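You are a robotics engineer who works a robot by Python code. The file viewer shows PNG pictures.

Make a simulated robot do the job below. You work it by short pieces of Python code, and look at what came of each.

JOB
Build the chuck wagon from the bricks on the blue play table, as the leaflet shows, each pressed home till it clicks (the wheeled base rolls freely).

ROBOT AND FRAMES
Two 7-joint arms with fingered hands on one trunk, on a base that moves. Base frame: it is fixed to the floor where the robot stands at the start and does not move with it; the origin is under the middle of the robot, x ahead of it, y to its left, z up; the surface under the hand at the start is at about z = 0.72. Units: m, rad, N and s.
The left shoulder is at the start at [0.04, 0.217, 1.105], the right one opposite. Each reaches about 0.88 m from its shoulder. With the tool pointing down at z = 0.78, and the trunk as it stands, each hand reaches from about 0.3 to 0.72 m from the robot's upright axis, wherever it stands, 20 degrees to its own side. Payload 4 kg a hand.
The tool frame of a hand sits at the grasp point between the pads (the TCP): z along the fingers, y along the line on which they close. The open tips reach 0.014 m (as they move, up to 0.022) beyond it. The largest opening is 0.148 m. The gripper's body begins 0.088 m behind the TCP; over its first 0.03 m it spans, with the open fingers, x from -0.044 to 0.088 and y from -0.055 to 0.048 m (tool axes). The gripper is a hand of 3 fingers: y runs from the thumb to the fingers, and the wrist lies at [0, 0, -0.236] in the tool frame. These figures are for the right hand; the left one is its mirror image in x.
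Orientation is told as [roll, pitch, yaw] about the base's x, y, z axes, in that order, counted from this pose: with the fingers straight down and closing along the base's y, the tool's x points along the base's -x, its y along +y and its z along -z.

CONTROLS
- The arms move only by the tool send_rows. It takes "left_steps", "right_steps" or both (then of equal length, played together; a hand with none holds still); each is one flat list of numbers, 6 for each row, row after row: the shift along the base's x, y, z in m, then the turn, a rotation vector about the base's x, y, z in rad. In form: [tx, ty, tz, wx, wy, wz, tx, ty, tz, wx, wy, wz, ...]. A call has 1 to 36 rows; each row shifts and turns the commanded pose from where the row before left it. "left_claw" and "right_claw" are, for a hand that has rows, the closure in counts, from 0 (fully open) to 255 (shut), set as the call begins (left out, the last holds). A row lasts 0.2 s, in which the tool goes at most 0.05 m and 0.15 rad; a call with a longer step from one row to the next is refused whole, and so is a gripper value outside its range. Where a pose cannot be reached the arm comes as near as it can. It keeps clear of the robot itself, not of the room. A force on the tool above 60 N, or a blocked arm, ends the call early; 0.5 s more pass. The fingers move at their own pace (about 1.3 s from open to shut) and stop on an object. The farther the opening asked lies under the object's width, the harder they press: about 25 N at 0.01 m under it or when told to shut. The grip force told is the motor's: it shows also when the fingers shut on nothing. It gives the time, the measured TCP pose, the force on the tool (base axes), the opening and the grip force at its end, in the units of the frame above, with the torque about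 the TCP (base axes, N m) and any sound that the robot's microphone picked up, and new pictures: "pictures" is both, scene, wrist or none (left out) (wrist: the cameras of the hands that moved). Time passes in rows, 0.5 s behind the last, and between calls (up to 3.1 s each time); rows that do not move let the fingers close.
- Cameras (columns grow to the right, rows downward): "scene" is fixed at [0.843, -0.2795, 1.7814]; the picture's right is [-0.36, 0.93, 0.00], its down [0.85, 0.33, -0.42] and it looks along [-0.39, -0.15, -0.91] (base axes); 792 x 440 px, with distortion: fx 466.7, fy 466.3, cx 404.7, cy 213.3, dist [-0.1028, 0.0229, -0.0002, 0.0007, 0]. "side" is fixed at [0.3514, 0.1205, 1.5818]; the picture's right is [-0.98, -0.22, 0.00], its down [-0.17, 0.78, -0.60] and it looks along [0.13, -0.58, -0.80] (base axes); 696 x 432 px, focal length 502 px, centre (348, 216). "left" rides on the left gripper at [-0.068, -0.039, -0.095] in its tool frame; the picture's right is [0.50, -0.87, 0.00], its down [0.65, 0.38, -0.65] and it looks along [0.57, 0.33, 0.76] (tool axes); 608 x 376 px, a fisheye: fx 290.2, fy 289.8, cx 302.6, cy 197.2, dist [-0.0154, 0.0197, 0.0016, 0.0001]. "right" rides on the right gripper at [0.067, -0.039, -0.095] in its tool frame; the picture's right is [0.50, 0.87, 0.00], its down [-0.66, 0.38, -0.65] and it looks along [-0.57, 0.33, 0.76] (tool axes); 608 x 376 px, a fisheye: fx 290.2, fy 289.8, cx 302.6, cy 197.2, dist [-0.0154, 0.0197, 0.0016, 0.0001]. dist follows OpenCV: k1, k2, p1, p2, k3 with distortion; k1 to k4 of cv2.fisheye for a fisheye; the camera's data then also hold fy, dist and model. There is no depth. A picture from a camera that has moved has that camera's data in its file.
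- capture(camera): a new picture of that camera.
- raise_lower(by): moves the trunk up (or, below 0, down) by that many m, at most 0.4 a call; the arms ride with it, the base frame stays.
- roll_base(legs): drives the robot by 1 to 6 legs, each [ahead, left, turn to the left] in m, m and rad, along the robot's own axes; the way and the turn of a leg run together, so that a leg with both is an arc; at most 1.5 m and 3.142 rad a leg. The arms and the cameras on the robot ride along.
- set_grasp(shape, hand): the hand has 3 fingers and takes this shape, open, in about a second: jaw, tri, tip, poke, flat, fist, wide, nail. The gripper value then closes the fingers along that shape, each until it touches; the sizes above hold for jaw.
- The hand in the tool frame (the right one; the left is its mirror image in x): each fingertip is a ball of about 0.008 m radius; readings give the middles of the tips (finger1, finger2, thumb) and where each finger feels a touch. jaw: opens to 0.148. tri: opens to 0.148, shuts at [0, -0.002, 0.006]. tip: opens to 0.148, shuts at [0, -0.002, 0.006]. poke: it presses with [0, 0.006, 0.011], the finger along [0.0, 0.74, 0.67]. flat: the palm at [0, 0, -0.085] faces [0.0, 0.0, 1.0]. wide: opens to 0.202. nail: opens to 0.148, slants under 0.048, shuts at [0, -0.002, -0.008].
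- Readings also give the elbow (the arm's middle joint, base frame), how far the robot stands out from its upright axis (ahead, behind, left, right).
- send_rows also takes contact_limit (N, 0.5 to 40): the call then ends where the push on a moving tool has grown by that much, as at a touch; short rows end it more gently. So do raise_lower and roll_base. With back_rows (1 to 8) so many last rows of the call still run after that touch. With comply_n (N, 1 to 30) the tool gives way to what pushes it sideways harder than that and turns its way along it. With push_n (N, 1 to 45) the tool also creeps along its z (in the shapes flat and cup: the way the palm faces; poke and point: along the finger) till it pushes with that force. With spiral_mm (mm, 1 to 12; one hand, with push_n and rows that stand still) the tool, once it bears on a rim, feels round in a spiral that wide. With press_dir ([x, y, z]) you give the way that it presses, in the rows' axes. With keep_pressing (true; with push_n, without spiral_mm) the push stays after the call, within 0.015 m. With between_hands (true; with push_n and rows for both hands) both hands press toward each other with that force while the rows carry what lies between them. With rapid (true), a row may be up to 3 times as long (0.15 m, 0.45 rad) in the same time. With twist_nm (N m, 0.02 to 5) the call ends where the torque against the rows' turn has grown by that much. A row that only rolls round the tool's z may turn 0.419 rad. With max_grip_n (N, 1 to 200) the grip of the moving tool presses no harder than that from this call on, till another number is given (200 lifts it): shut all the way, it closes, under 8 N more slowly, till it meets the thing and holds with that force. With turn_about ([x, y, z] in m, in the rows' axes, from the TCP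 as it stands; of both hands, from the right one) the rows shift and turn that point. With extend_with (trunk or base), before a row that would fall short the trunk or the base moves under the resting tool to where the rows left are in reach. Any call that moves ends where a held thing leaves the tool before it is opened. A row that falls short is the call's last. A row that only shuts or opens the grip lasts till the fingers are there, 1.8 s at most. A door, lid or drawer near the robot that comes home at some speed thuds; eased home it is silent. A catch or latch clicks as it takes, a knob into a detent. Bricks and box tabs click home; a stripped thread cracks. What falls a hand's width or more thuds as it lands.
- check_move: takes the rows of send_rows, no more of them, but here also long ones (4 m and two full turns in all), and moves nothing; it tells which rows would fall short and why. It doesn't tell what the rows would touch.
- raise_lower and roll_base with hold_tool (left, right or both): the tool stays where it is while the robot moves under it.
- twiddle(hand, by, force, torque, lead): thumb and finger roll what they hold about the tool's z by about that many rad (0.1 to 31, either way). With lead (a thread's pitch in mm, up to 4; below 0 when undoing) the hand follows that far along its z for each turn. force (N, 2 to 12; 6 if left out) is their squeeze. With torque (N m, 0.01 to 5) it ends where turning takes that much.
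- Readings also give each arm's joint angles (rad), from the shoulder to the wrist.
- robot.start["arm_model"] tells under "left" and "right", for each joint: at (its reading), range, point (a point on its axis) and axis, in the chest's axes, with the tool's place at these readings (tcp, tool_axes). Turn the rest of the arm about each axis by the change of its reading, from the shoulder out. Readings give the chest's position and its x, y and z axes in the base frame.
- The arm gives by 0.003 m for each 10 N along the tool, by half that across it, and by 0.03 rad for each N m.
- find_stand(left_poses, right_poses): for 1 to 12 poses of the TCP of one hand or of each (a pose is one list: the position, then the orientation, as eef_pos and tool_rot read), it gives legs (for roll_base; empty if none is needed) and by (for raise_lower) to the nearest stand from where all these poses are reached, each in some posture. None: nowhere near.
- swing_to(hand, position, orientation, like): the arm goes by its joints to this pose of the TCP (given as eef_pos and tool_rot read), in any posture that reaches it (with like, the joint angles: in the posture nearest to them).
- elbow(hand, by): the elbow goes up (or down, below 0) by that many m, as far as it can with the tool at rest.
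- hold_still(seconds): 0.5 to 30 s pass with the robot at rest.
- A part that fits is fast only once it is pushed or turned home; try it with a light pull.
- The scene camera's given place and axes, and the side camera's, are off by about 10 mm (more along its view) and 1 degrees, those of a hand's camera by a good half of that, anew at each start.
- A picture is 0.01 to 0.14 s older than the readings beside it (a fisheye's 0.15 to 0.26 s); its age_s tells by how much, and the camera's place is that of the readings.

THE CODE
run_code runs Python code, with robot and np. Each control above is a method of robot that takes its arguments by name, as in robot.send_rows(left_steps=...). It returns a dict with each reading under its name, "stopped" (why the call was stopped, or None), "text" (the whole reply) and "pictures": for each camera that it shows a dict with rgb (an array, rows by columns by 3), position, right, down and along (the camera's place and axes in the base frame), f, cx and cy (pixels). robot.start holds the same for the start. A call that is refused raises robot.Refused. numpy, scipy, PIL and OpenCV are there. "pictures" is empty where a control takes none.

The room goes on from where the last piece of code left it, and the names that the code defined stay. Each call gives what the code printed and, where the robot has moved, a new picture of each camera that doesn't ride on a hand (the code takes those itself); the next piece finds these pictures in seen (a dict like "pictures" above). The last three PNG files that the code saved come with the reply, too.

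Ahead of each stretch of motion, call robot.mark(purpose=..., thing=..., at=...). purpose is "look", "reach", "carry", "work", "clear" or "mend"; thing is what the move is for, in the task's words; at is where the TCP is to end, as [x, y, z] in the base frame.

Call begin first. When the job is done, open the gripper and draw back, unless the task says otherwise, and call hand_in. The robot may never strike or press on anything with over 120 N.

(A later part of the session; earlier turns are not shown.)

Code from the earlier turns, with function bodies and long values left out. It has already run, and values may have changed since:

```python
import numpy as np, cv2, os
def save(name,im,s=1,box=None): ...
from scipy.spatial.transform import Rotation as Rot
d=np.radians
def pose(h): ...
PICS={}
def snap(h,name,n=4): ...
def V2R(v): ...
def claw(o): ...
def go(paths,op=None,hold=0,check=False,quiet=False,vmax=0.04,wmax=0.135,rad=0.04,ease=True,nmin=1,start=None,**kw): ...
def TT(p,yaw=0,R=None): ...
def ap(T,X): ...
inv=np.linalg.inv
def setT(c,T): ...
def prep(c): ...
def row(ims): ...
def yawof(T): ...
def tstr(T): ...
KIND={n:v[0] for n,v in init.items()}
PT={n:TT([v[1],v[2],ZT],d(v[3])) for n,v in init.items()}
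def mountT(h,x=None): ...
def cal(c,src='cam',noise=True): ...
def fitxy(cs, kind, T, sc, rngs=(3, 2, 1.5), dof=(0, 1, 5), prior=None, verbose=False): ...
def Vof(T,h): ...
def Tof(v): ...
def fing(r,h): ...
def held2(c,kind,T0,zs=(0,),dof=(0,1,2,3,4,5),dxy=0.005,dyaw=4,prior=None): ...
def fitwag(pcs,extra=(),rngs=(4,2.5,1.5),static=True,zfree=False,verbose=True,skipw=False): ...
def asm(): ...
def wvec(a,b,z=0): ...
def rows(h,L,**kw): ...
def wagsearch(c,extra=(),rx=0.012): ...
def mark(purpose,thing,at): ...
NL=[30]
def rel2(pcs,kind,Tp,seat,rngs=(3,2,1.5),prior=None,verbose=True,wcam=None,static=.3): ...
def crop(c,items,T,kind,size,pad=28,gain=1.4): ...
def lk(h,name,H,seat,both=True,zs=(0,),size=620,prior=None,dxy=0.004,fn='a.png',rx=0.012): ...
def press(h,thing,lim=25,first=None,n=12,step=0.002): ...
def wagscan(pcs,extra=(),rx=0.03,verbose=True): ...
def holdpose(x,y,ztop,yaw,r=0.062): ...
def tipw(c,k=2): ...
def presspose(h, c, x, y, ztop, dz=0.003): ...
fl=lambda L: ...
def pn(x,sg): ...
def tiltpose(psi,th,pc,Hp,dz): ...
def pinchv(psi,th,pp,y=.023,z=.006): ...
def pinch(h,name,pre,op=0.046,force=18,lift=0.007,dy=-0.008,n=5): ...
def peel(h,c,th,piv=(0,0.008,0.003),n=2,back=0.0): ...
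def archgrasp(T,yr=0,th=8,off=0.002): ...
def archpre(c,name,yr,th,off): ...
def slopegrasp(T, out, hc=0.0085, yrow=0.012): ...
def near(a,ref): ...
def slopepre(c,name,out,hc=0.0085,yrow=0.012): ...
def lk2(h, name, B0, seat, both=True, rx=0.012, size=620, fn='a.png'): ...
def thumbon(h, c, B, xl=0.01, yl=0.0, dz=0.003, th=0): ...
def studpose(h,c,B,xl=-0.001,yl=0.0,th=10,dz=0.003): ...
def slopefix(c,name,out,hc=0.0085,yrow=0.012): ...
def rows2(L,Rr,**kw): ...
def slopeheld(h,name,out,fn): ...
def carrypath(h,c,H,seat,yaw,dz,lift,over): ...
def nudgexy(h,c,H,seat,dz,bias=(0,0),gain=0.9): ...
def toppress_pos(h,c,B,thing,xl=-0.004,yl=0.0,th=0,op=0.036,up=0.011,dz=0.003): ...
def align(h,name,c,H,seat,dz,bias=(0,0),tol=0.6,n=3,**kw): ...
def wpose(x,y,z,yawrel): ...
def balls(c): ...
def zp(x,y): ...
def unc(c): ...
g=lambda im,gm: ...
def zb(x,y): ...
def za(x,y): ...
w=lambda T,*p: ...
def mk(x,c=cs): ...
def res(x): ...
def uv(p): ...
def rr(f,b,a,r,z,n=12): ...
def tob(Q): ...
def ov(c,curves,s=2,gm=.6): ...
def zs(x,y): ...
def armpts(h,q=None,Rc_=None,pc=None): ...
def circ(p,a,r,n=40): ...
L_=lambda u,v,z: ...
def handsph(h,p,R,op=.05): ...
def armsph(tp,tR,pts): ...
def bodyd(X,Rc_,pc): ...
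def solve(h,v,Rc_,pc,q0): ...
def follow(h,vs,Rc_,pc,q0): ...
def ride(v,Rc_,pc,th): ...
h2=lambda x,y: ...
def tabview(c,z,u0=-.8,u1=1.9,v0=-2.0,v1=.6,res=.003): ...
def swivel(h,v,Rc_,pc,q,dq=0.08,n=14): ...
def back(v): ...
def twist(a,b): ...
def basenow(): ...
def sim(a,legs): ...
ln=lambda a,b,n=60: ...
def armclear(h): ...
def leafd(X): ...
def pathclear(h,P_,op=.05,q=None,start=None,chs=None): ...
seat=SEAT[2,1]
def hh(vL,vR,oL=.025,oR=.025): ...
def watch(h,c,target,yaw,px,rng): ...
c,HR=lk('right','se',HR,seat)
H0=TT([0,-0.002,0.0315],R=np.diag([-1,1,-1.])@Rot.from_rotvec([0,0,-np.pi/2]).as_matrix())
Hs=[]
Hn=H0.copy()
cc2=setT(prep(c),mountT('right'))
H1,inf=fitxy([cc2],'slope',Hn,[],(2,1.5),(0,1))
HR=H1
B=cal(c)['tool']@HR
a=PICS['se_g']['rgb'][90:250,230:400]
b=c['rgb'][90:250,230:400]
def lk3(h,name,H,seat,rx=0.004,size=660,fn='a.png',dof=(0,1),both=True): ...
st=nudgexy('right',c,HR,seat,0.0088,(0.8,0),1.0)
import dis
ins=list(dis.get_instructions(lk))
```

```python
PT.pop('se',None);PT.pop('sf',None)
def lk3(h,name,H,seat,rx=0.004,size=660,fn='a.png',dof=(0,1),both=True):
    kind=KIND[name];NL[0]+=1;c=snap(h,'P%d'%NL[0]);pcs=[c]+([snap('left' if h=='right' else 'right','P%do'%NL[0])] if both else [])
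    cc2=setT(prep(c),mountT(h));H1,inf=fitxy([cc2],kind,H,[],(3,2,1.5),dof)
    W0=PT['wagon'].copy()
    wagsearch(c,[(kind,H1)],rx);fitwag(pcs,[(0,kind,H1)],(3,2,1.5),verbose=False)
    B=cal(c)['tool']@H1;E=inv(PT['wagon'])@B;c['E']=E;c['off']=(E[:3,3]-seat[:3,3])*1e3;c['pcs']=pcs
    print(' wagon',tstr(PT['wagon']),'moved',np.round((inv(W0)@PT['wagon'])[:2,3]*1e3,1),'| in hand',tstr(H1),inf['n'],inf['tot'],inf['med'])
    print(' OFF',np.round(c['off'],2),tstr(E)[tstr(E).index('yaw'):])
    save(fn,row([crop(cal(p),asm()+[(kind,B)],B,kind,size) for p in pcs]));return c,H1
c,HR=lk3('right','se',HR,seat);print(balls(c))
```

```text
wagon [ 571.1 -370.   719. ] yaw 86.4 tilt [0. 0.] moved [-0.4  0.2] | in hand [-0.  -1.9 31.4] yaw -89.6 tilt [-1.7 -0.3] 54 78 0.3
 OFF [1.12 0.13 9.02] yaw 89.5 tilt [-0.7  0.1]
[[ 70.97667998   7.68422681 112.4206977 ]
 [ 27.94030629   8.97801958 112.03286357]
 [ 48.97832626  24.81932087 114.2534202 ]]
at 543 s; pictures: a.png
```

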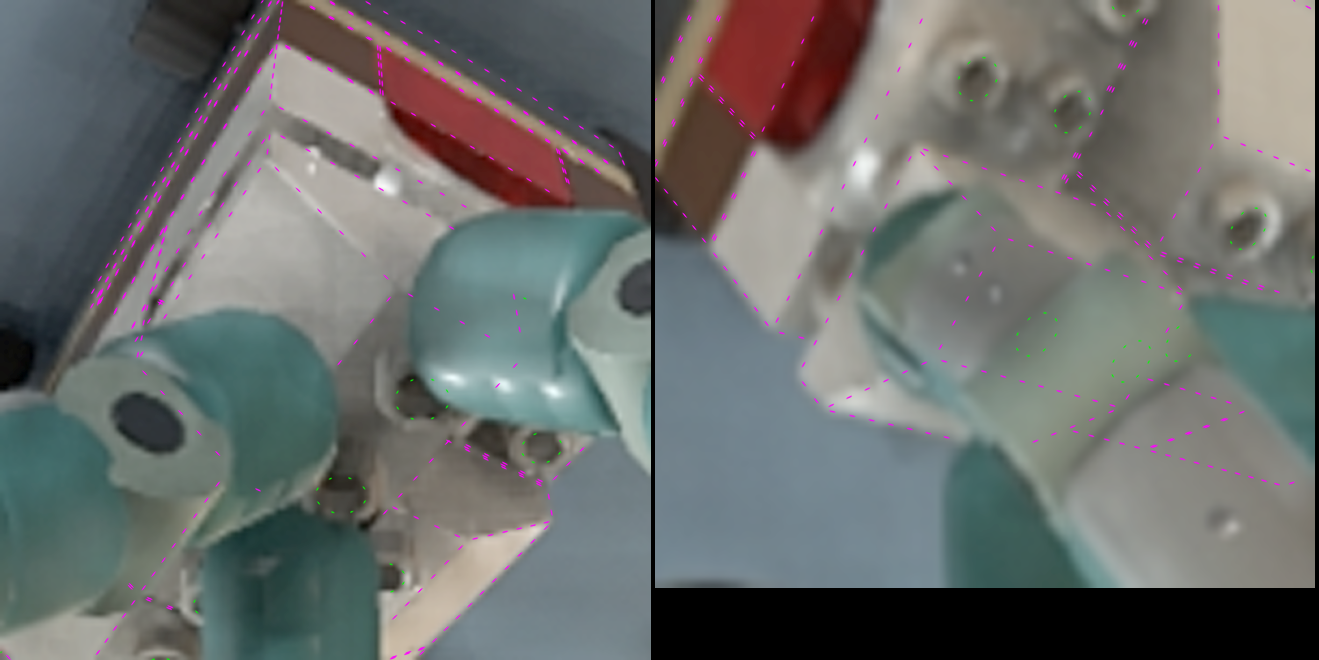

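```python
r=press('right','white slope',lim=12,first=wvec(-1.3,-0.1,-0.8),n=9,step=0.0015)
c,HR=lk3('right','se',HR,seat,dof=(0,1,2,3,4,5),rx=0.008);print(balls(c))
```

```text
t=545.3 stopped=stopped in row 10 (right hand): the force on the tool changed by as much as was asked; the commanded pose now lies on the row's line, as far along as the tool got
  right p [ 0.5615 -0.3197  0.8321] rot [  0.1  -1.2 -93.7] F [0.4, -0.3, 1.4] open 0.0227 gf 9.0 q [ 1.55 -0.06 -2.12  1.63 -1.99  1.23 -2.07]
{'right_fingertips': [[0.0188, 0.0049, 0.0049], [-0.0189, 0.0035, 0.0044], [-0.0005, -0.0082, 0.0027]], 'right_touch': [[0.0166, 0.007, 0.0132], [-0.0166, 0.006, 0.0133], None]}
 wagon [ 571.  -373.2  719. ] yaw 86.4 tilt [0. 0.] moved [-3.2 -0.1] | in hand [ 1.6 -2.8 29.6] yaw -90.1 tilt [-3.4 -1.5] 43 80 0.17
 OFF [5.3  0.24 5.29] yaw 90.1 tilt [-2.3  1.6]
[[ 73.35833987   7.87219879 106.09780918]
 [ 30.80018432   9.50614822 107.40122592]
 [ 51.55445484  24.12980723 108.69700577]]
at 546 s; pictures: scene, side, a.png
```

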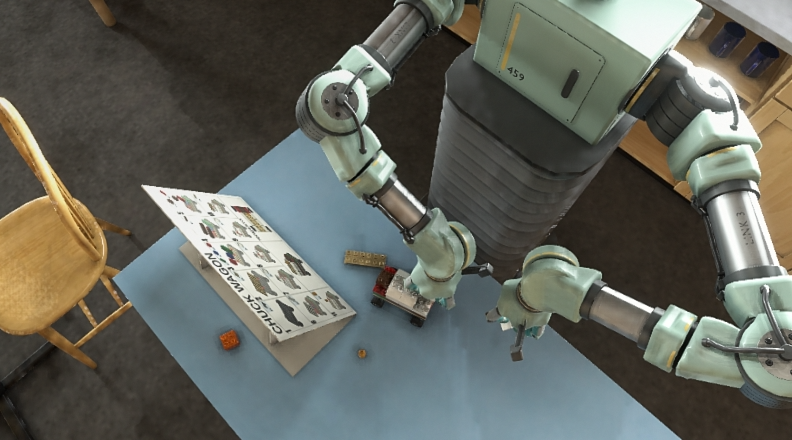

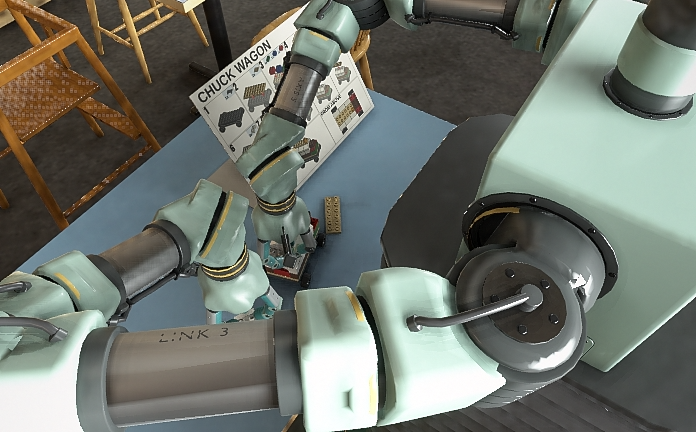

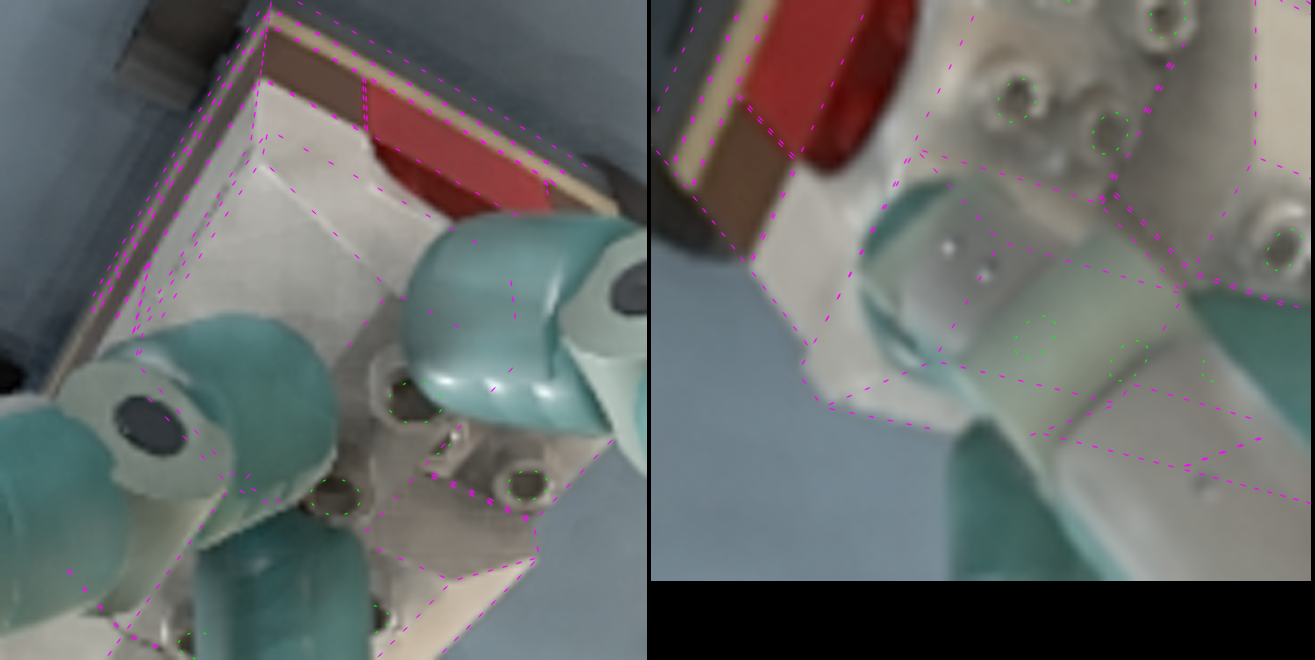

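```python
mark('mend','white slope',pose('right')[0]+wvec(-3,0,4))
r=rows('right',[[0,0,0.002],[0,0,0.002],wvec(-1.5,0,0),wvec(-0.8,0,0)]);fing(r,'right')
Hk=HR.copy();Hk[:3,:3]=Hs[0][:3,:3];Hk[:3,3]=[0,-0.0022,0.0314]
c,HR=lk3('right','se',Hk,seat,rx=0.006);print(balls(c))
o,E,B=rel2(c['pcs'],'slope',cal(c)['tool']@HR,seat);print(tstr(inv(cal(c)['tool'])@B))
```

```text
t=547.6 stopped=None
  right p [ 0.5611 -0.322   0.8344] rot [ -0.1  -1.  -93.6] F [-0.7, 0.5, 0.4] open 0.0227 gf 8.9 q [ 1.56 -0.05 -2.11  1.64 -1.98  1.23 -2.07]
{'right_fingertips': [[0.0188, 0.0049, 0.0049], [-0.0198, 0.0044, 0.0056], [-0.0005, -0.0082, 0.0027]], 'right_touch': [[0.0153, 0.0084, 0.0137], [-0.0163, 0.0072, 0.0139], None]}
 wagon [ 571.2 -373.6  719. ] yaw 86.4 tilt [0. 0.] moved [-0.4 -0.2] | in hand [-0.2 -2.4 31.4] yaw -89.6 tilt [-1.7 -0.3] 52 76 0.28
 OFF [1.24 0.5  7.02] yaw 89.5 tilt [-0.6  0.3]
[[ 71.09081386   8.51089466 109.63487812]
 [ 27.62672115   9.17649179 109.71590072]
 [ 49.29145844  24.77364054 112.23992271]]
 OFF [1.11 0.4  7.5 ] yaw -1.50 tilt [1.  1.7] sd [0.12 0.22 0.32 0.66 0.62 0.45] fit [(51, 74, 0.14), (50, 96, 0.12)]
[-0.3 -2.3 30.9] yaw -88.6 tilt [ 0.1 -1.7]
at 549 s; pictures: scene, side, a.png
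```

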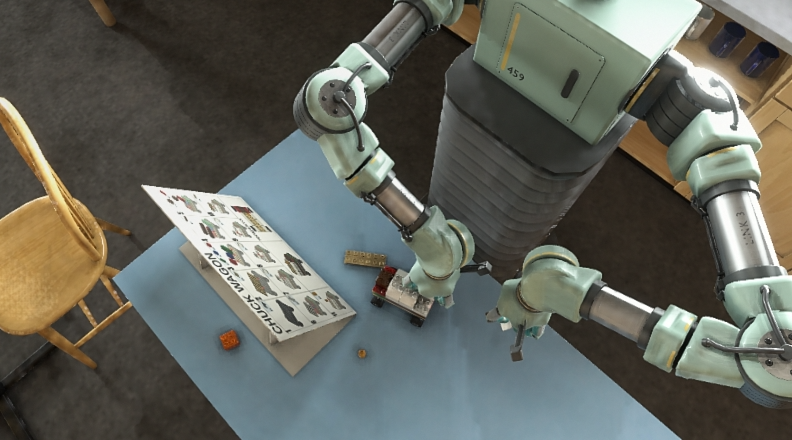

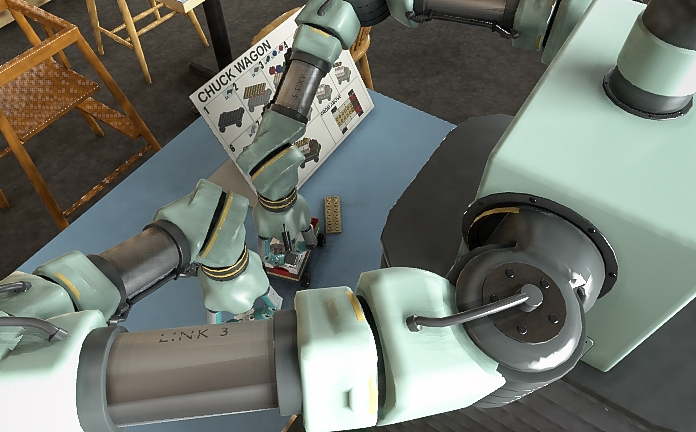

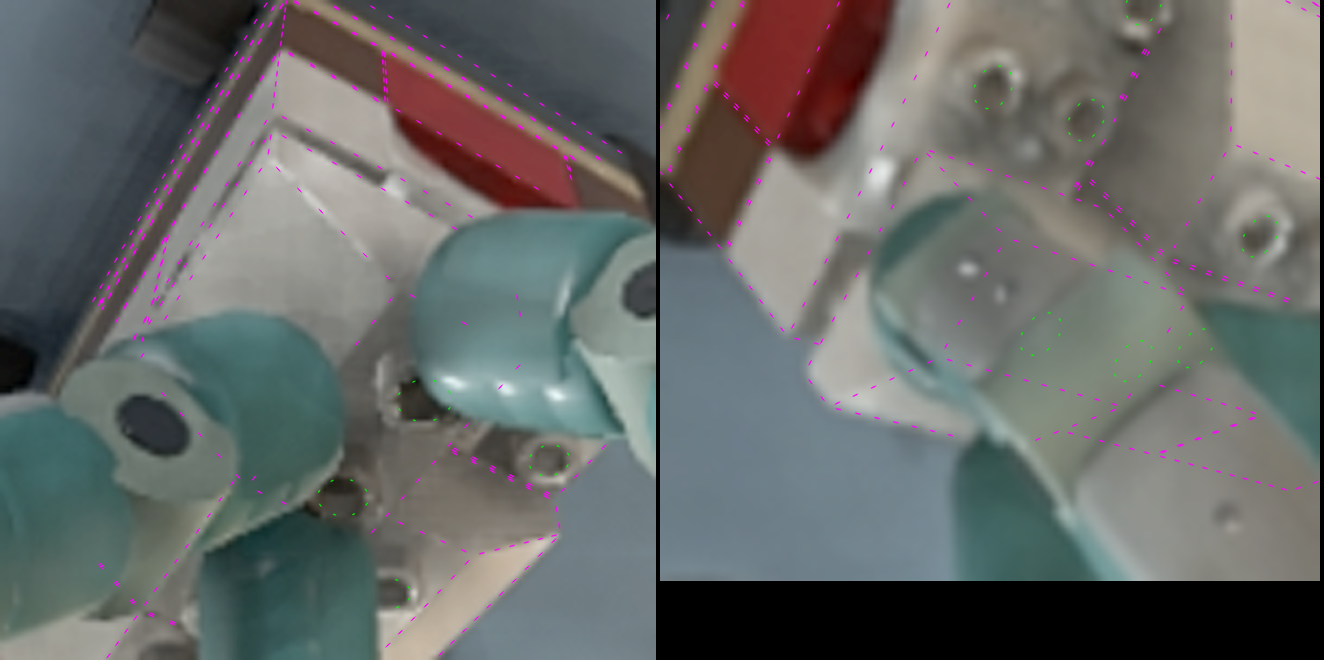

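```python
r=rows('right',[wvec(-0.2,-0.2,0.8),wvec(-0.35,-0.1,0.3),wvec(-0.3,0,0),wvec(-0.25,0,0)]);fing(r,'right')
c,HR=lk3('right','se',HR,seat,rx=0.006);print(balls(c))
o,E,B=rel2(c['pcs'],'slope',cal(c)['tool']@HR,seat);print(tstr(inv(cal(c)['tool'])@B))
```

```text
t=551.8 stopped=None
  right p [ 0.5613 -0.3238  0.8368] rot [ -0.1  -1.  -93.6] F [-0.6, -0.6, -0.7] open 0.0227 gf 9.8 q [ 1.56 -0.04 -2.11  1.65 -1.98  1.23 -2.07]
{'right_fingertips': [[0.0188, 0.0049, 0.0049], [-0.0198, 0.0044, 0.0056], [-0.0005, -0.0082, 0.0027]], 'right_touch': [[0.0151, 0.0082, 0.0131], [-0.0156, 0.007, 0.0144], None]}
 wagon [ 571.3 -374.   719. ] yaw 86.4 tilt [0. 0.] moved [-0.4 -0.1] | in hand [-0.1 -2.4 31.4] yaw -89.6 tilt [-1.7 -0.3] 54 74 0.27
 OFF [0.31 0.35 8.33] yaw 89.5 tilt [-0.7  0.2]
[[ 70.071202     8.3190625  110.94058792]
 [ 26.60687578   8.97157326 110.99987282]
 [ 48.26563543  24.57287412 113.54940605]]
 OFF [0.1  0.21 8.49] yaw -1.52 tilt [0.7 1.4] sd [0.12 0.22 0.3  0.67 0.58 0.43] fit [(55, 72, 0.15), (55, 96, 0.17)]
[-0.3 -2.3 31.2] yaw -88.5 tilt [-0.3 -1.4]
at 553 s; pictures: scene, side, a.png
```

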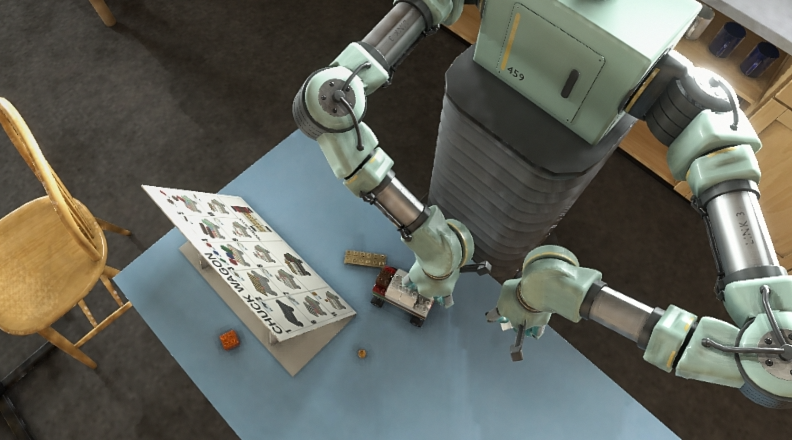

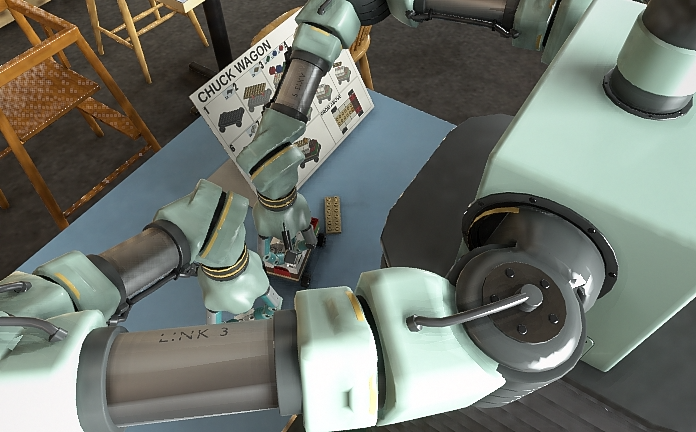

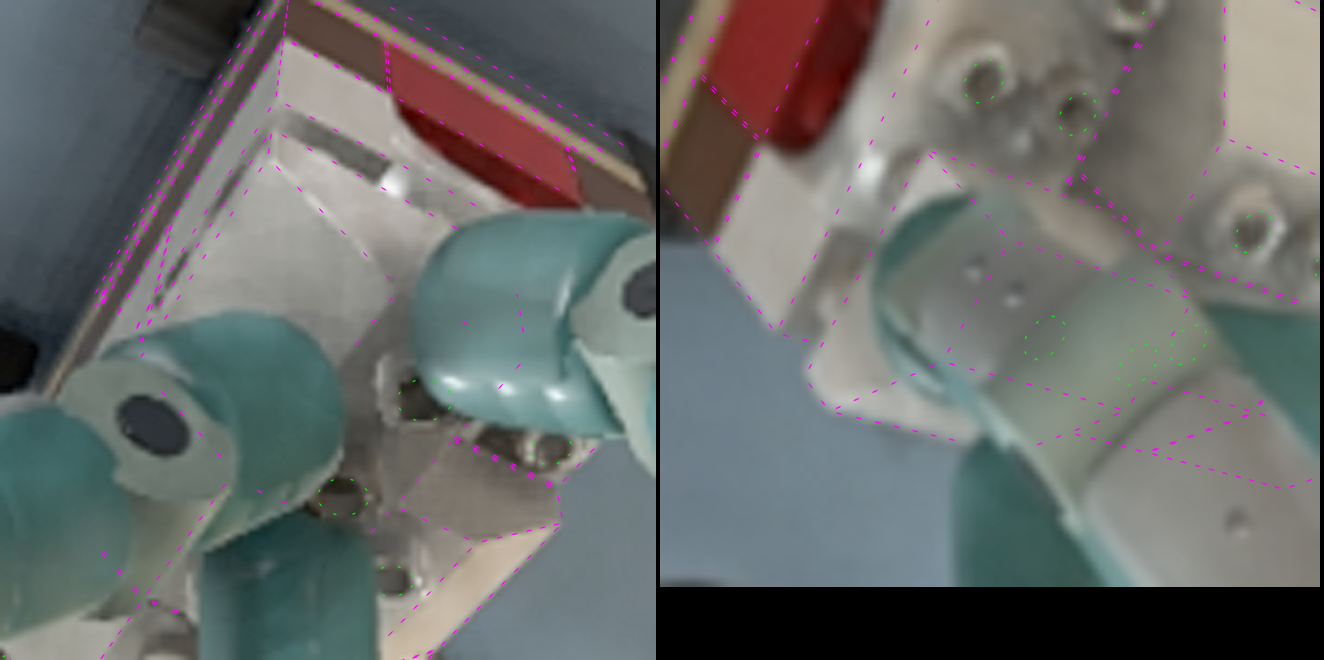

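```python
mark('work','white slope',pose('right')[0]-[0,0,0.005])
r=rows('right',[wvec(-0.05,-0.05,-0.8)]*5,contact_limit=10);fing(r,'right')
c,HR=lk3('right','se',HR,seat,rx=0.006);print(balls(c))
o,E,B=rel2(c['pcs'],'slope',cal(c)['tool']@HR,seat);print(tstr(inv(cal(c)['tool'])@B))
```

```text
t=554.3 stopped=None
  right p [ 0.5609 -0.3259  0.8316] rot [  0.1  -1.1 -93.6] F [-0.6, 0.5, 1.2] open 0.0227 gf 9.2 q [ 1.55 -0.04 -2.12  1.64 -1.98  1.23 -2.08]
{'right_fingertips': [[0.0188, 0.0049, 0.0049], [-0.0198, 0.0044, 0.0056], [-0.0005, -0.0082, 0.0027]], 'right_touch': [[0.0154, 0.0089, 0.0133], [-0.0167, 0.0058, 0.0137], None]}
 wagon [ 570.7 -375.7  719. ] yaw 86.4 tilt [0. 0.] moved [-1.8  0.4] | in hand [-0.2 -2.5 31.4] yaw -89.6 tilt [-1.7 -0.3] 49 76 0.21
 OFF [ 1.24 -0.34  4.7 ] yaw 89.6 tilt [-0.7  0.3]
[[ 71.08018064   7.6610629  107.32916486]
 [ 27.61511247   8.26158694 107.39365506]
 [ 49.25552942  23.89485032 109.90283983]]
 OFF [ 0.95 -0.51  4.29] yaw -1.28 tilt [-0.8  0.5] sd [0.12 0.23 0.31 0.78 0.59 0.42] fit [(49, 74, 0.11), (54, 96, 0.16)]
[-0.4 -2.3 31.8] yaw -88.7 tilt [-1.8 -0.4]
at 555 s; pictures: scene, side, a.png
```

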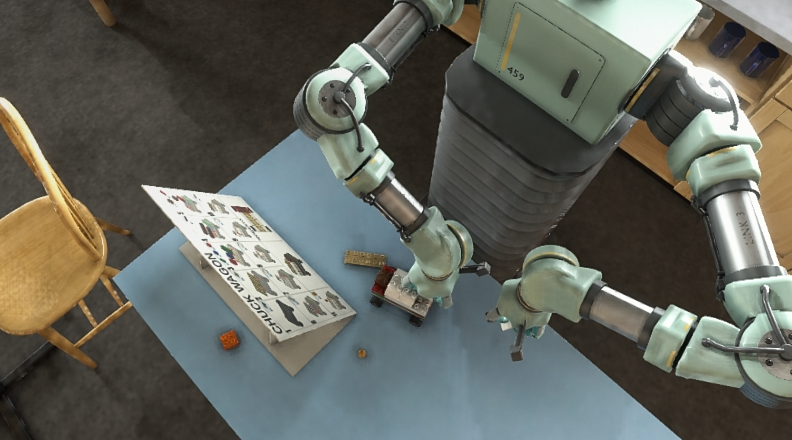

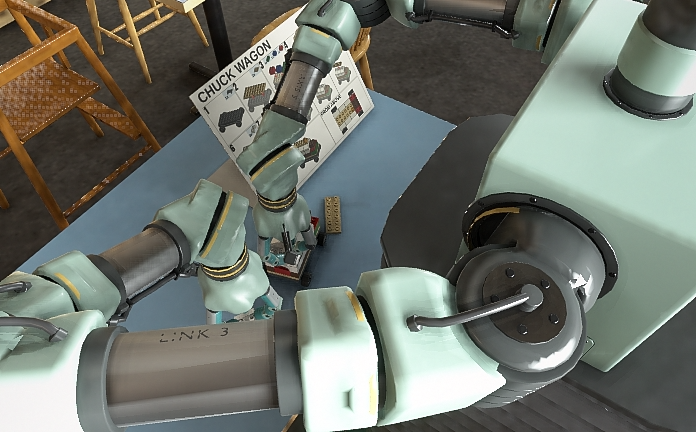

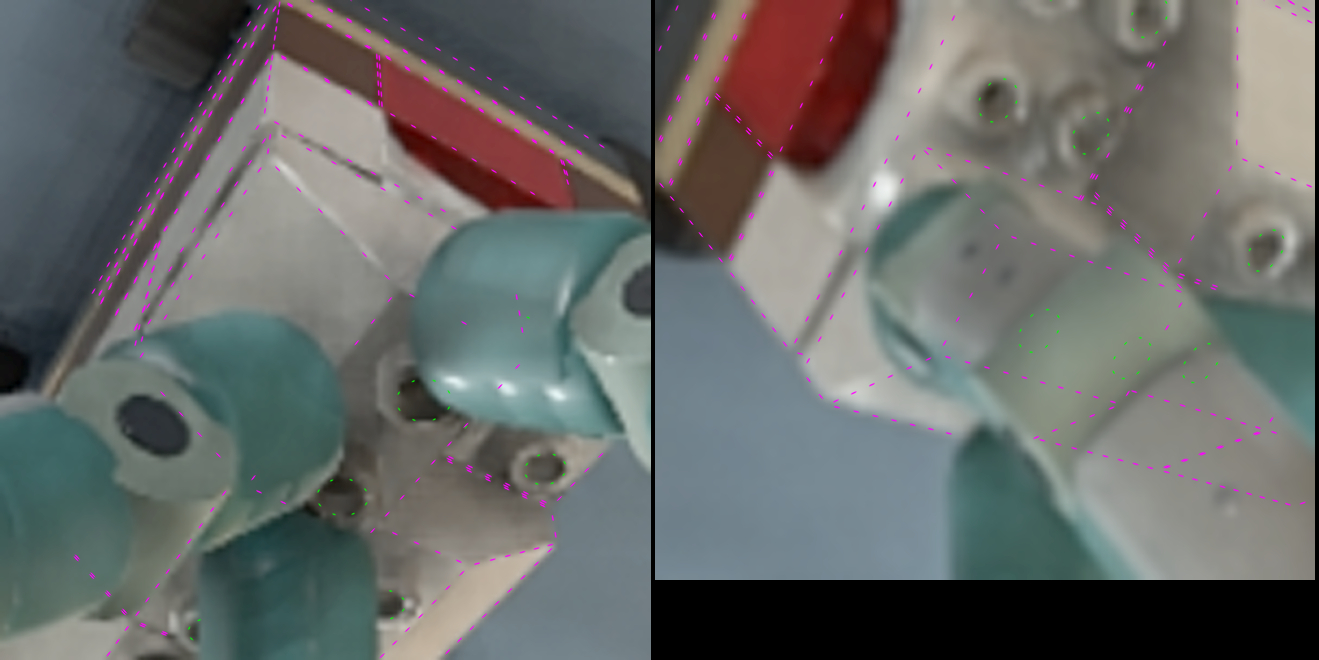

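```python
s=Vof(cal(c)['tool'],'right');piv=np.ravel(ap(PT['wagon'],np.array([.0285,.008,.100])))-s[:3]
ay=PT['wagon'][:3,1]
r=rows('right',[np.r_[wvec(0,0.08,0),ay*d(1.0)]]*4,turn_about=[float(x) for x in piv],contact_limit=10);fing(r,'right')
c,HR=lk3('right','se',HR,seat,rx=0.006);print(balls(c))
o,E,B=rel2(c['pcs'],'slope',cal(c)['tool']@HR,seat);print(tstr(inv(cal(c)['tool'])@B))
```

```text
t=558.9 stopped=None
  right p [ 0.5621 -0.3241  0.8316] rot [  0.   -5.  -93.8] F [-0.1, 0.5, 3.8] open 0.0226 gf 8.9 q [ 1.56 -0.1  -2.14  1.6  -1.98  1.28 -2.07]
{'right_fingertips': [[0.0188, 0.0049, 0.0049], [-0.0198, 0.0044, 0.0056], [-0.0005, -0.0082, 0.0027]], 'right_touch': [[0.0153, 0.0079, 0.013], [-0.0155, 0.0065, 0.013], None]}
 wagon [ 571.1 -377.7  719. ] yaw 86.3 tilt [0. 0.] moved [-2.  -0.5] | in hand [-0.4 -2.4 31.4] yaw -89.6 tilt [-1.7 -0.3] 47 79 0.18
 OFF [ 2.27 -0.09  3.73] yaw 89.5 tilt [3.3 0.2]
[[ 74.13334925   7.88944463 104.73418049]
 [ 30.78032834   8.55498285 107.84055714]
 [ 52.56870774  24.15095015 108.85785992]]
 OFF [2.48 0.56 4.26] yaw -1.75 tilt [ 3.7 -1.3] sd [0.13 0.29 0.34 0.79 0.83 0.54] fit [(50, 79, 0.27), (46, 96, 0.14)]
[-0.3 -3.  30.9] yaw -88.4 tilt [-1.3  1.2]
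at 560 s; pictures: scene, side, a.png
```

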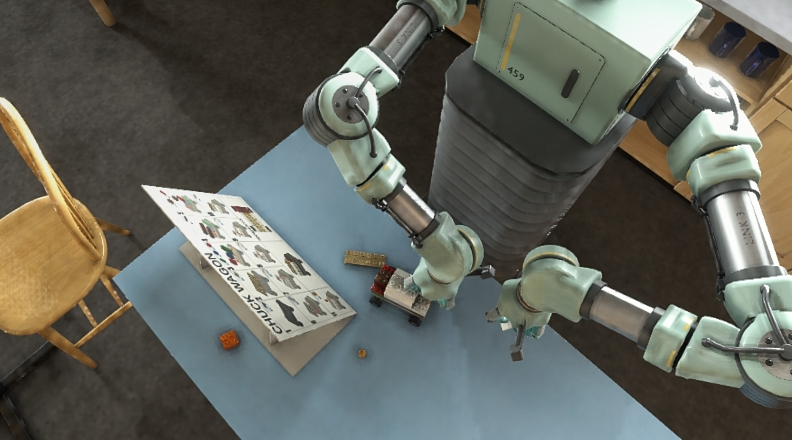

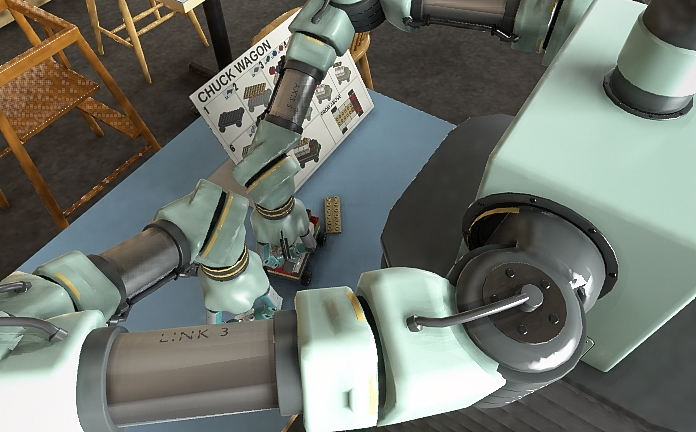

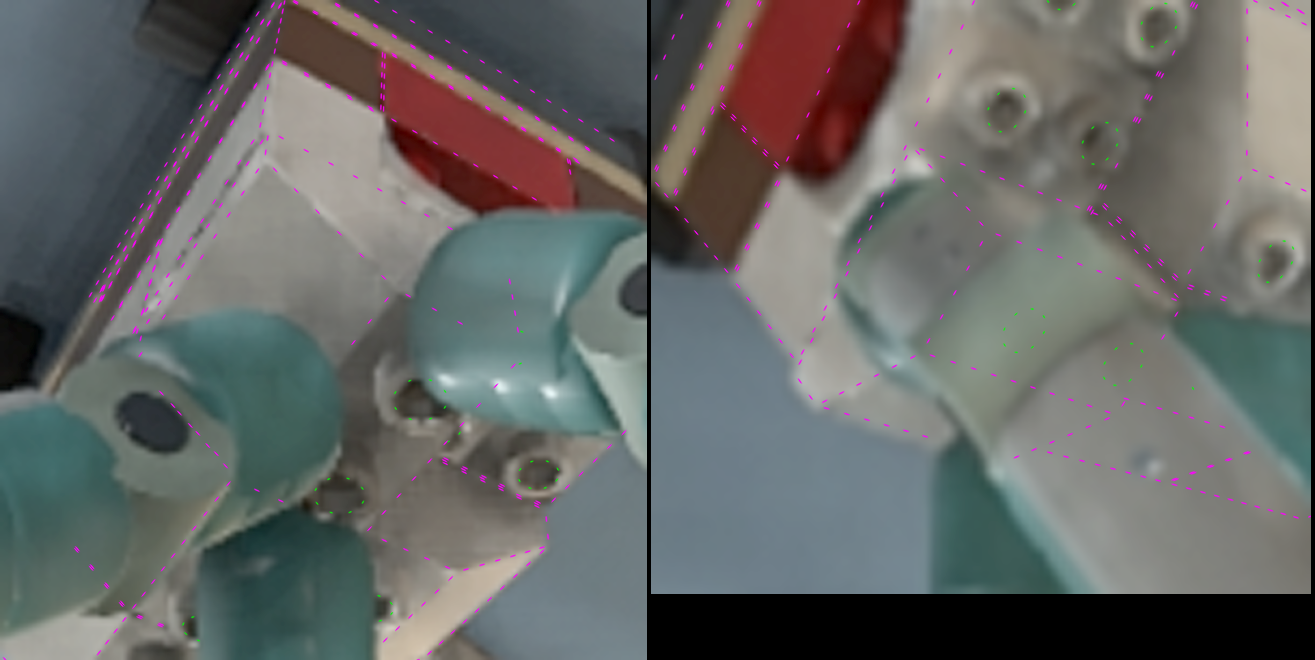

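```python
def tipspose(site,wp,yawrel,pitch,roll=0):
    # hand pose that puts the tool point 'site' at wagon point wp (mm); pitch about the wagon's y, roll about its x
    w_=PT['wagon'][:3,1]*d(pitch)+PT['wagon'][:3,0]*d(roll)
    v=np.r_[0,0,0,yawof(PT['wagon'])+d(yawrel),w_[0],w_[1]];v[:3]=np.ravel(ap(PT['wagon'],np.array(wp)*1e-3))-V2R(v)@np.array(site);return v
s=Vof(cal(c)['tool'],'right')
v=tipspose([.0276,.016,.006],(80,12,94),180,21);print(np.round(s,3),np.round(v,3))
print([np.round(np.ravel(ap(inv(PT['wagon'])@Tof(v),np.array(t)))*1e3,1) for t in([.0276,.016,.006],[-.0276,.016,.006],[0,-.032,.006])])
mark('mend','white slope',v)
r=rows('right',[[0,0,0.0015],[0,0,0.001],[0,0,0.003]],right_claw=claw(0.048))
s1=s+[0,0,0.0055,0,0,0]
mid=(s1+v)/2;mid[2]=s1[2]-0.001;mid[:3]+=wvec(2,0,0)
r=go({'right':[mid,v]},start={'right':s1},nmin=5,vmax=0.008,rad=0.01)
B0=TT([0.0023,0,0.0043])@seat
c,E=lk2('right','se',B0,seat,rx=0.01);print(balls(c))
```

```text
[ 0.561 -0.324  0.831  4.647 -0.087  0.006] [ 0.547 -0.32   0.828  4.648 -0.366  0.023]
[array([80., 12., 94.]), array([ 28.5,  12. , 113.8]), array([ 54.2,  60. , 103.9])]
t=560.9 stopped=None
  right p [ 0.561  -0.3246  0.8352] rot [ -0.1  -5.  -93.8] F [-0.1, 0.0, -0.5] open 0.0483 gf 0.1 q [ 1.57 -0.1  -2.14  1.61 -1.97  1.28 -2.07]
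t=562.4 stopped=None
  right p [ 0.5473 -0.3203  0.8293] rot [ -0.3 -19.9 -93.5] F [-0.5, 0.8, -0.8] open 0.048 gf 0.0 q [ 1.54 -0.28 -2.19  1.5  -2.04  1.55 -2.1 ]
   miss mm [ 0.6 -0.6  0.8] deg [0.11 1.07 0.17]
 wagon [ 570.4 -387.1  719. ] yaw 86.3 tilt [0. 0.] moved [-9.4  0.1]
 OFF [ 1.87 -2.26  4.03] yaw 3.15 tilt [ 0.6 -0.8] sd [0.1  0.23 0.17 0.46 0.44 0.4 ] fit [(83, 92, 0.15), (73, 97, 0.13)]
 tips in part frame [array([ -4.3, -40.2,  14.2]), array([-0.3, 12.9, 32.1]), array([ 45.7, -15.7,  21.5])]
[[ 92.43675545  10.2007146   93.58243319]
 [ 35.24685779  11.04280779 113.44701257]
 [ 63.22854548  62.47234347 102.54035205]]
at 564 s; pictures: scene, side, a.png
```

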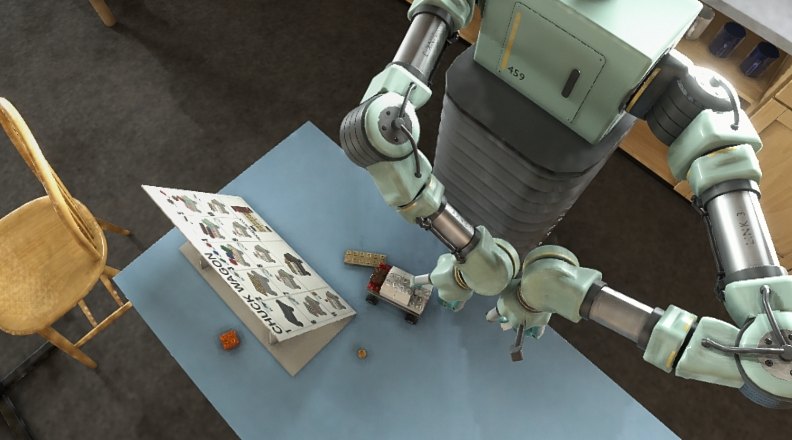

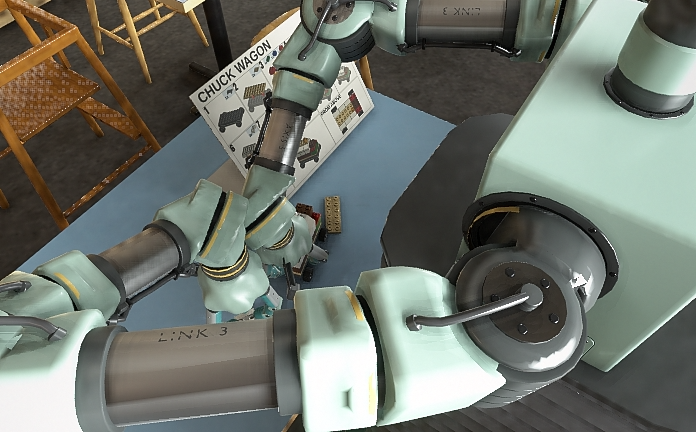

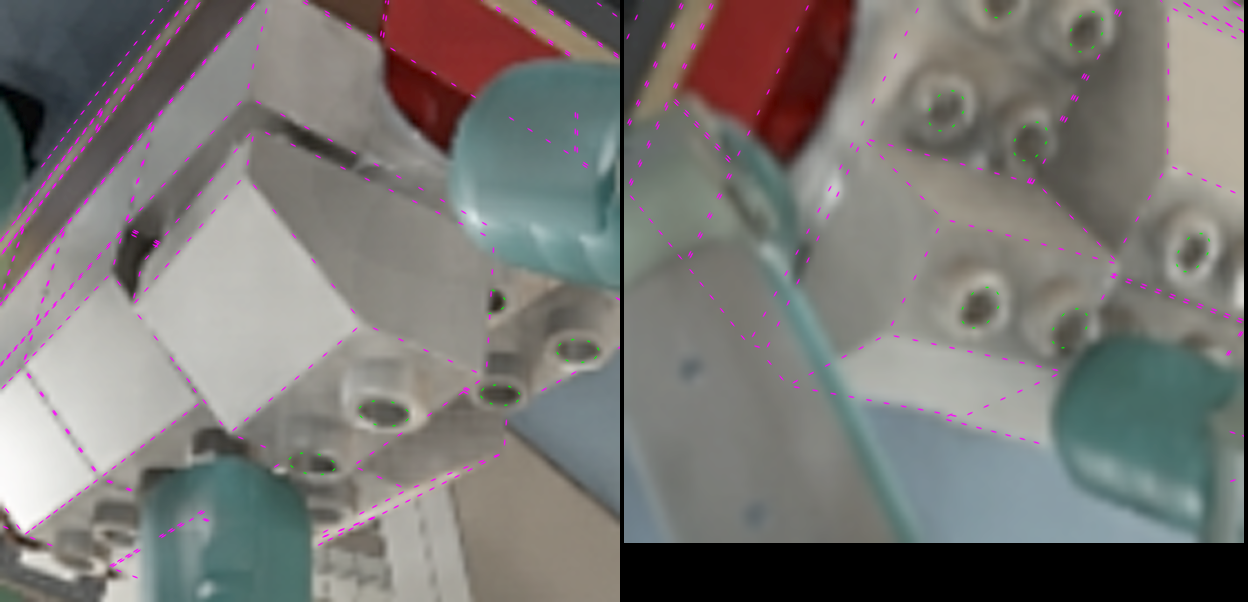

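```python
b=balls(c)[0];st=wvec(80.0-b[0],1.8-b[1],94.5-b[2]);print(st)
mark('mend','white slope',pose('right')[0]+st)
r=rows('right',[st*.2+[0,0,0.0008],st*.4,st*.3-[0,0,0.0008],st*.1])
c,E=lk2('right','se',E,seat,rx=0.004);print(balls(c))
```

```text
[ 0.00758593 -0.01294985  0.00091757]
t=564.9 stopped=None
  right p [ 0.5559 -0.3334  0.8286] rot [ -0.5 -19.9 -93.3] F [0.1, 0.1, 0.0] open 0.048 gf 0.0 q [ 1.53 -0.24 -2.16  1.5  -2.09  1.59 -2.15]
 wagon [ 571.4 -386.8  719. ] yaw 86.3 tilt [0. 0.] moved [ 0.4 -1. ]
 OFF [ 2.05 -2.43  4.1 ] yaw 3.55 tilt [ 0.4 -0.3] sd [0.1  0.23 0.18 0.43 0.41 0.33] fit [(82, 93, 0.14), (52, 100, 0.17)]
 tips in part frame [array([-11.9, -26.7,  14.5]), array([-7.7, 26.4, 32.4]), array([38.2, -2.4, 22.3])]
[[ 79.53748276   2.02046161  94.14781092]
 [ 22.30674606   2.7940608  113.89722483]
 [ 50.25965609  54.25779902 103.07845872]]
at 566 s; pictures: scene, side, a.png
```

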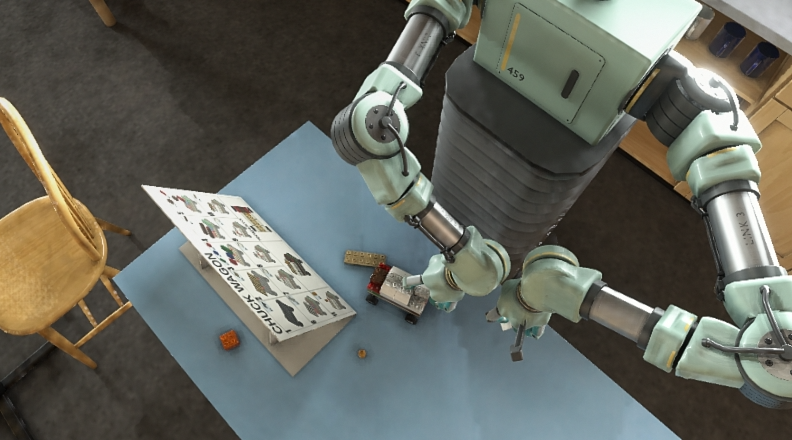

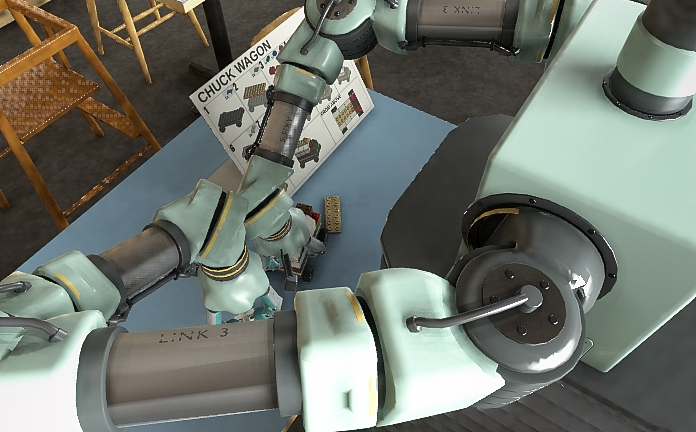

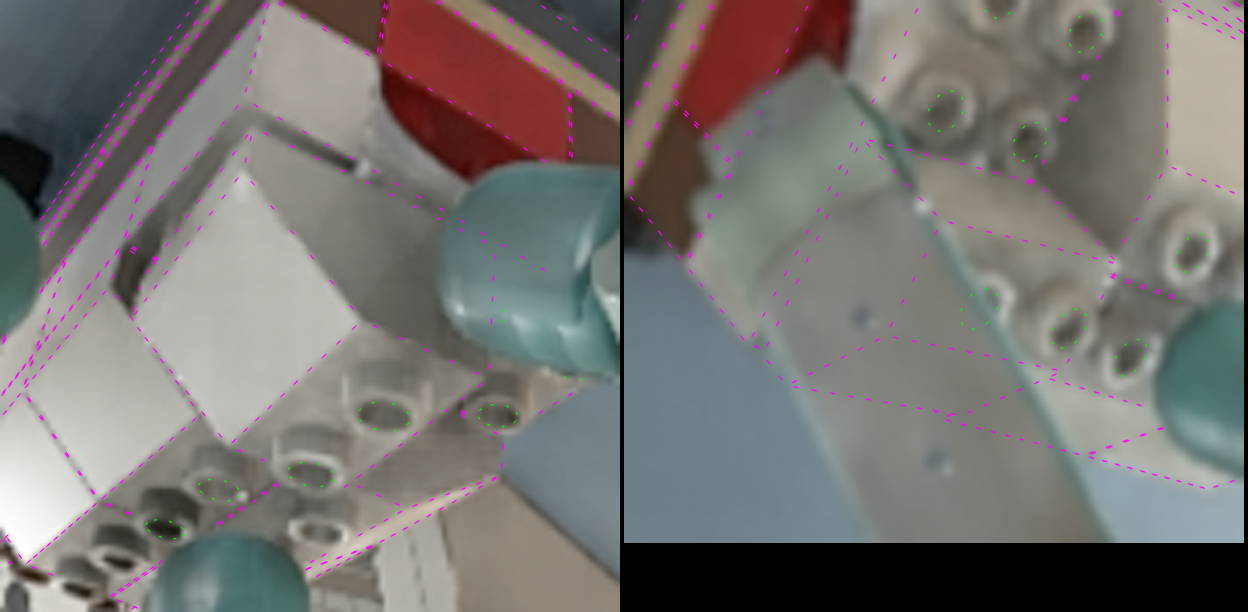

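```python
r=rows('right',[wvec(-1.1,0.6,0)]*2+[wvec(-0.55,0.32,0)]*6)
c,E=lk2('right','se',TT([0.0005,-0.0005,0.004])@seat,seat,rx=0.004);print(balls(c))
```

```text
t=569.5 stopped=None
  right p [ 0.5525 -0.3383  0.8296] rot [ -0.3 -20.  -93.6] F [0.3, -0.3, 0.1] open 0.048 gf 0.1 q [ 1.53 -0.22 -2.16  1.52 -2.09  1.59 -2.14]
 wagon [ 570.4 -387.2  719. ] yaw 86.3 tilt [0. 0.] moved [-0.4  1. ]
 OFF [ 0.14 -1.6   4.11] yaw 0.87 tilt [0.3 0. ] sd [0.1  0.21 0.17 0.4  0.42 0.33] fit [(82, 91, 0.12), (64, 100, 0.16)]
 tips in part frame [array([ -8.9, -24.7,  14.9]), array([-7.3, 28.5, 32.9]), array([40. ,  1.8, 22.9])]
[[ 75.10124269   4.58431862  94.58185391]
 [ 17.92074322   5.41433942 114.47397736]
 [ 45.87527808  56.84904126 103.52214383]]
at 571 s; pictures: scene, side, a.png
```

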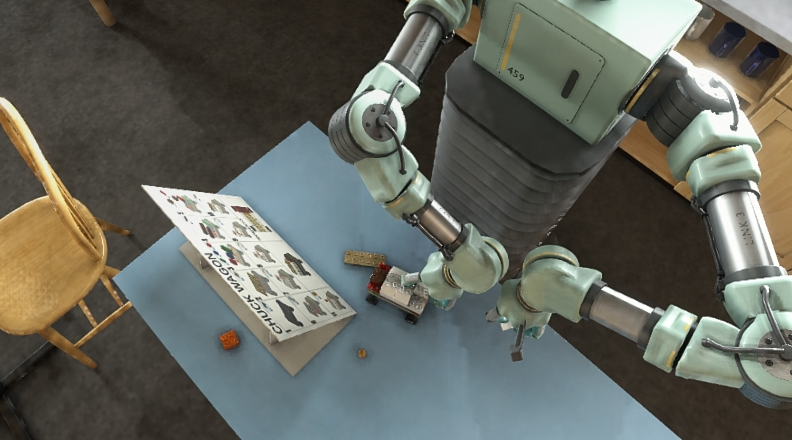

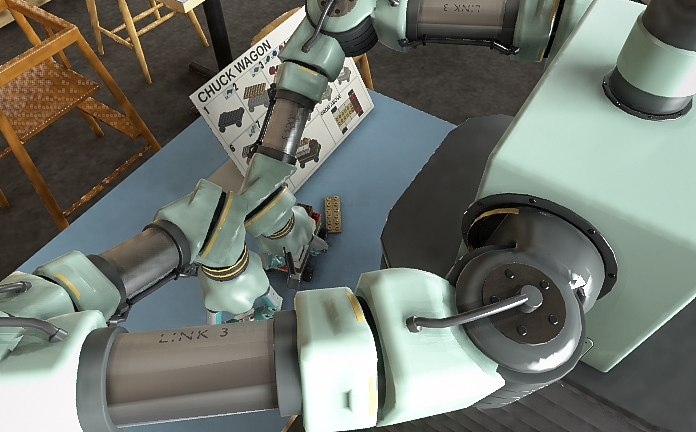

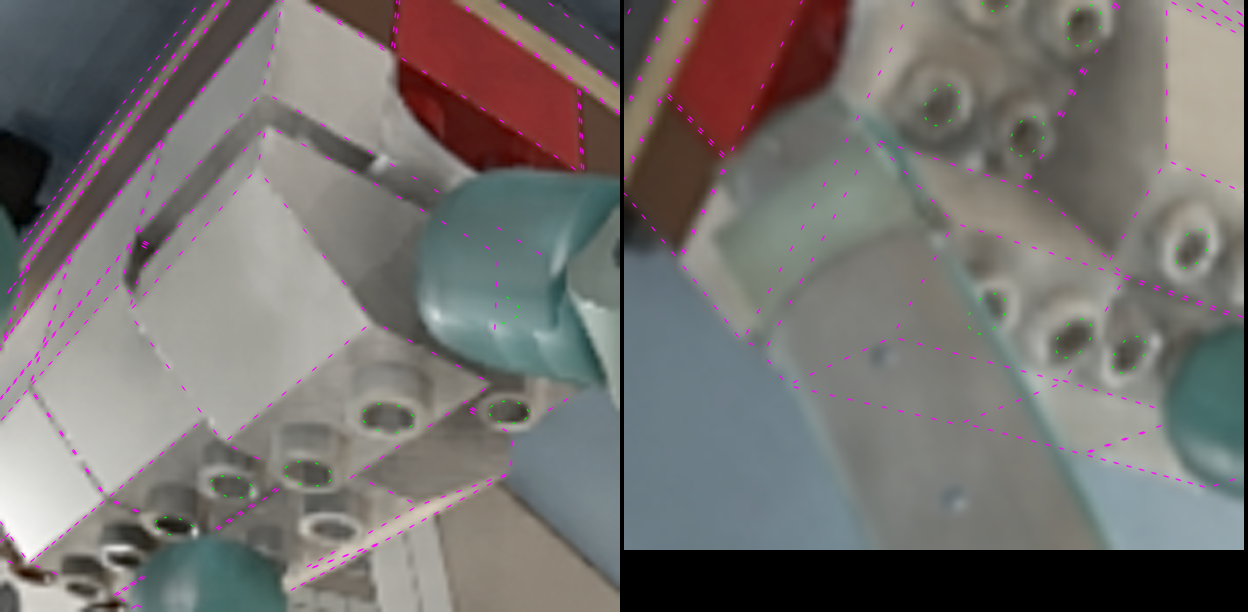

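```python
r=rows('right',[wvec(-0.3,0.32,0)]*5)
c,E=lk2('right','se',TT([0.0,-0.0005,0.004])@seat,seat,rx=0.004);print(balls(c))
```

```text
t=573.8 stopped=None
  right p [ 0.5502 -0.3394  0.8302] rot [ -0.3 -20.  -93.6] F [0.6, 0.7, -0.4] open 0.048 gf 0.0 q [ 1.53 -0.22 -2.16  1.53 -2.1   1.59 -2.14]
 wagon [ 570.1 -387.6  719. ] yaw 86.2 tilt [0. 0.] moved [-0.4  0.3]
 OFF [-0.13 -1.21  4.16] yaw -0.19 tilt [ 0.2 -0.1] sd [0.1  0.2  0.17 0.41 0.45 0.35] fit [(77, 92, 0.13), (60, 100, 0.16)]
 tips in part frame [array([ -7.8, -24.6,  14.7]), array([-7.1, 28.6, 33. ]), array([40.7,  2.8, 22.7])]
[[ 74.52014377   5.64607278  94.54491847]
 [ 17.33454146   6.47987614 114.42220927]
 [ 45.3052026   57.91339153 103.50603596]]
at 575 s; pictures: scene, side, a.png
```

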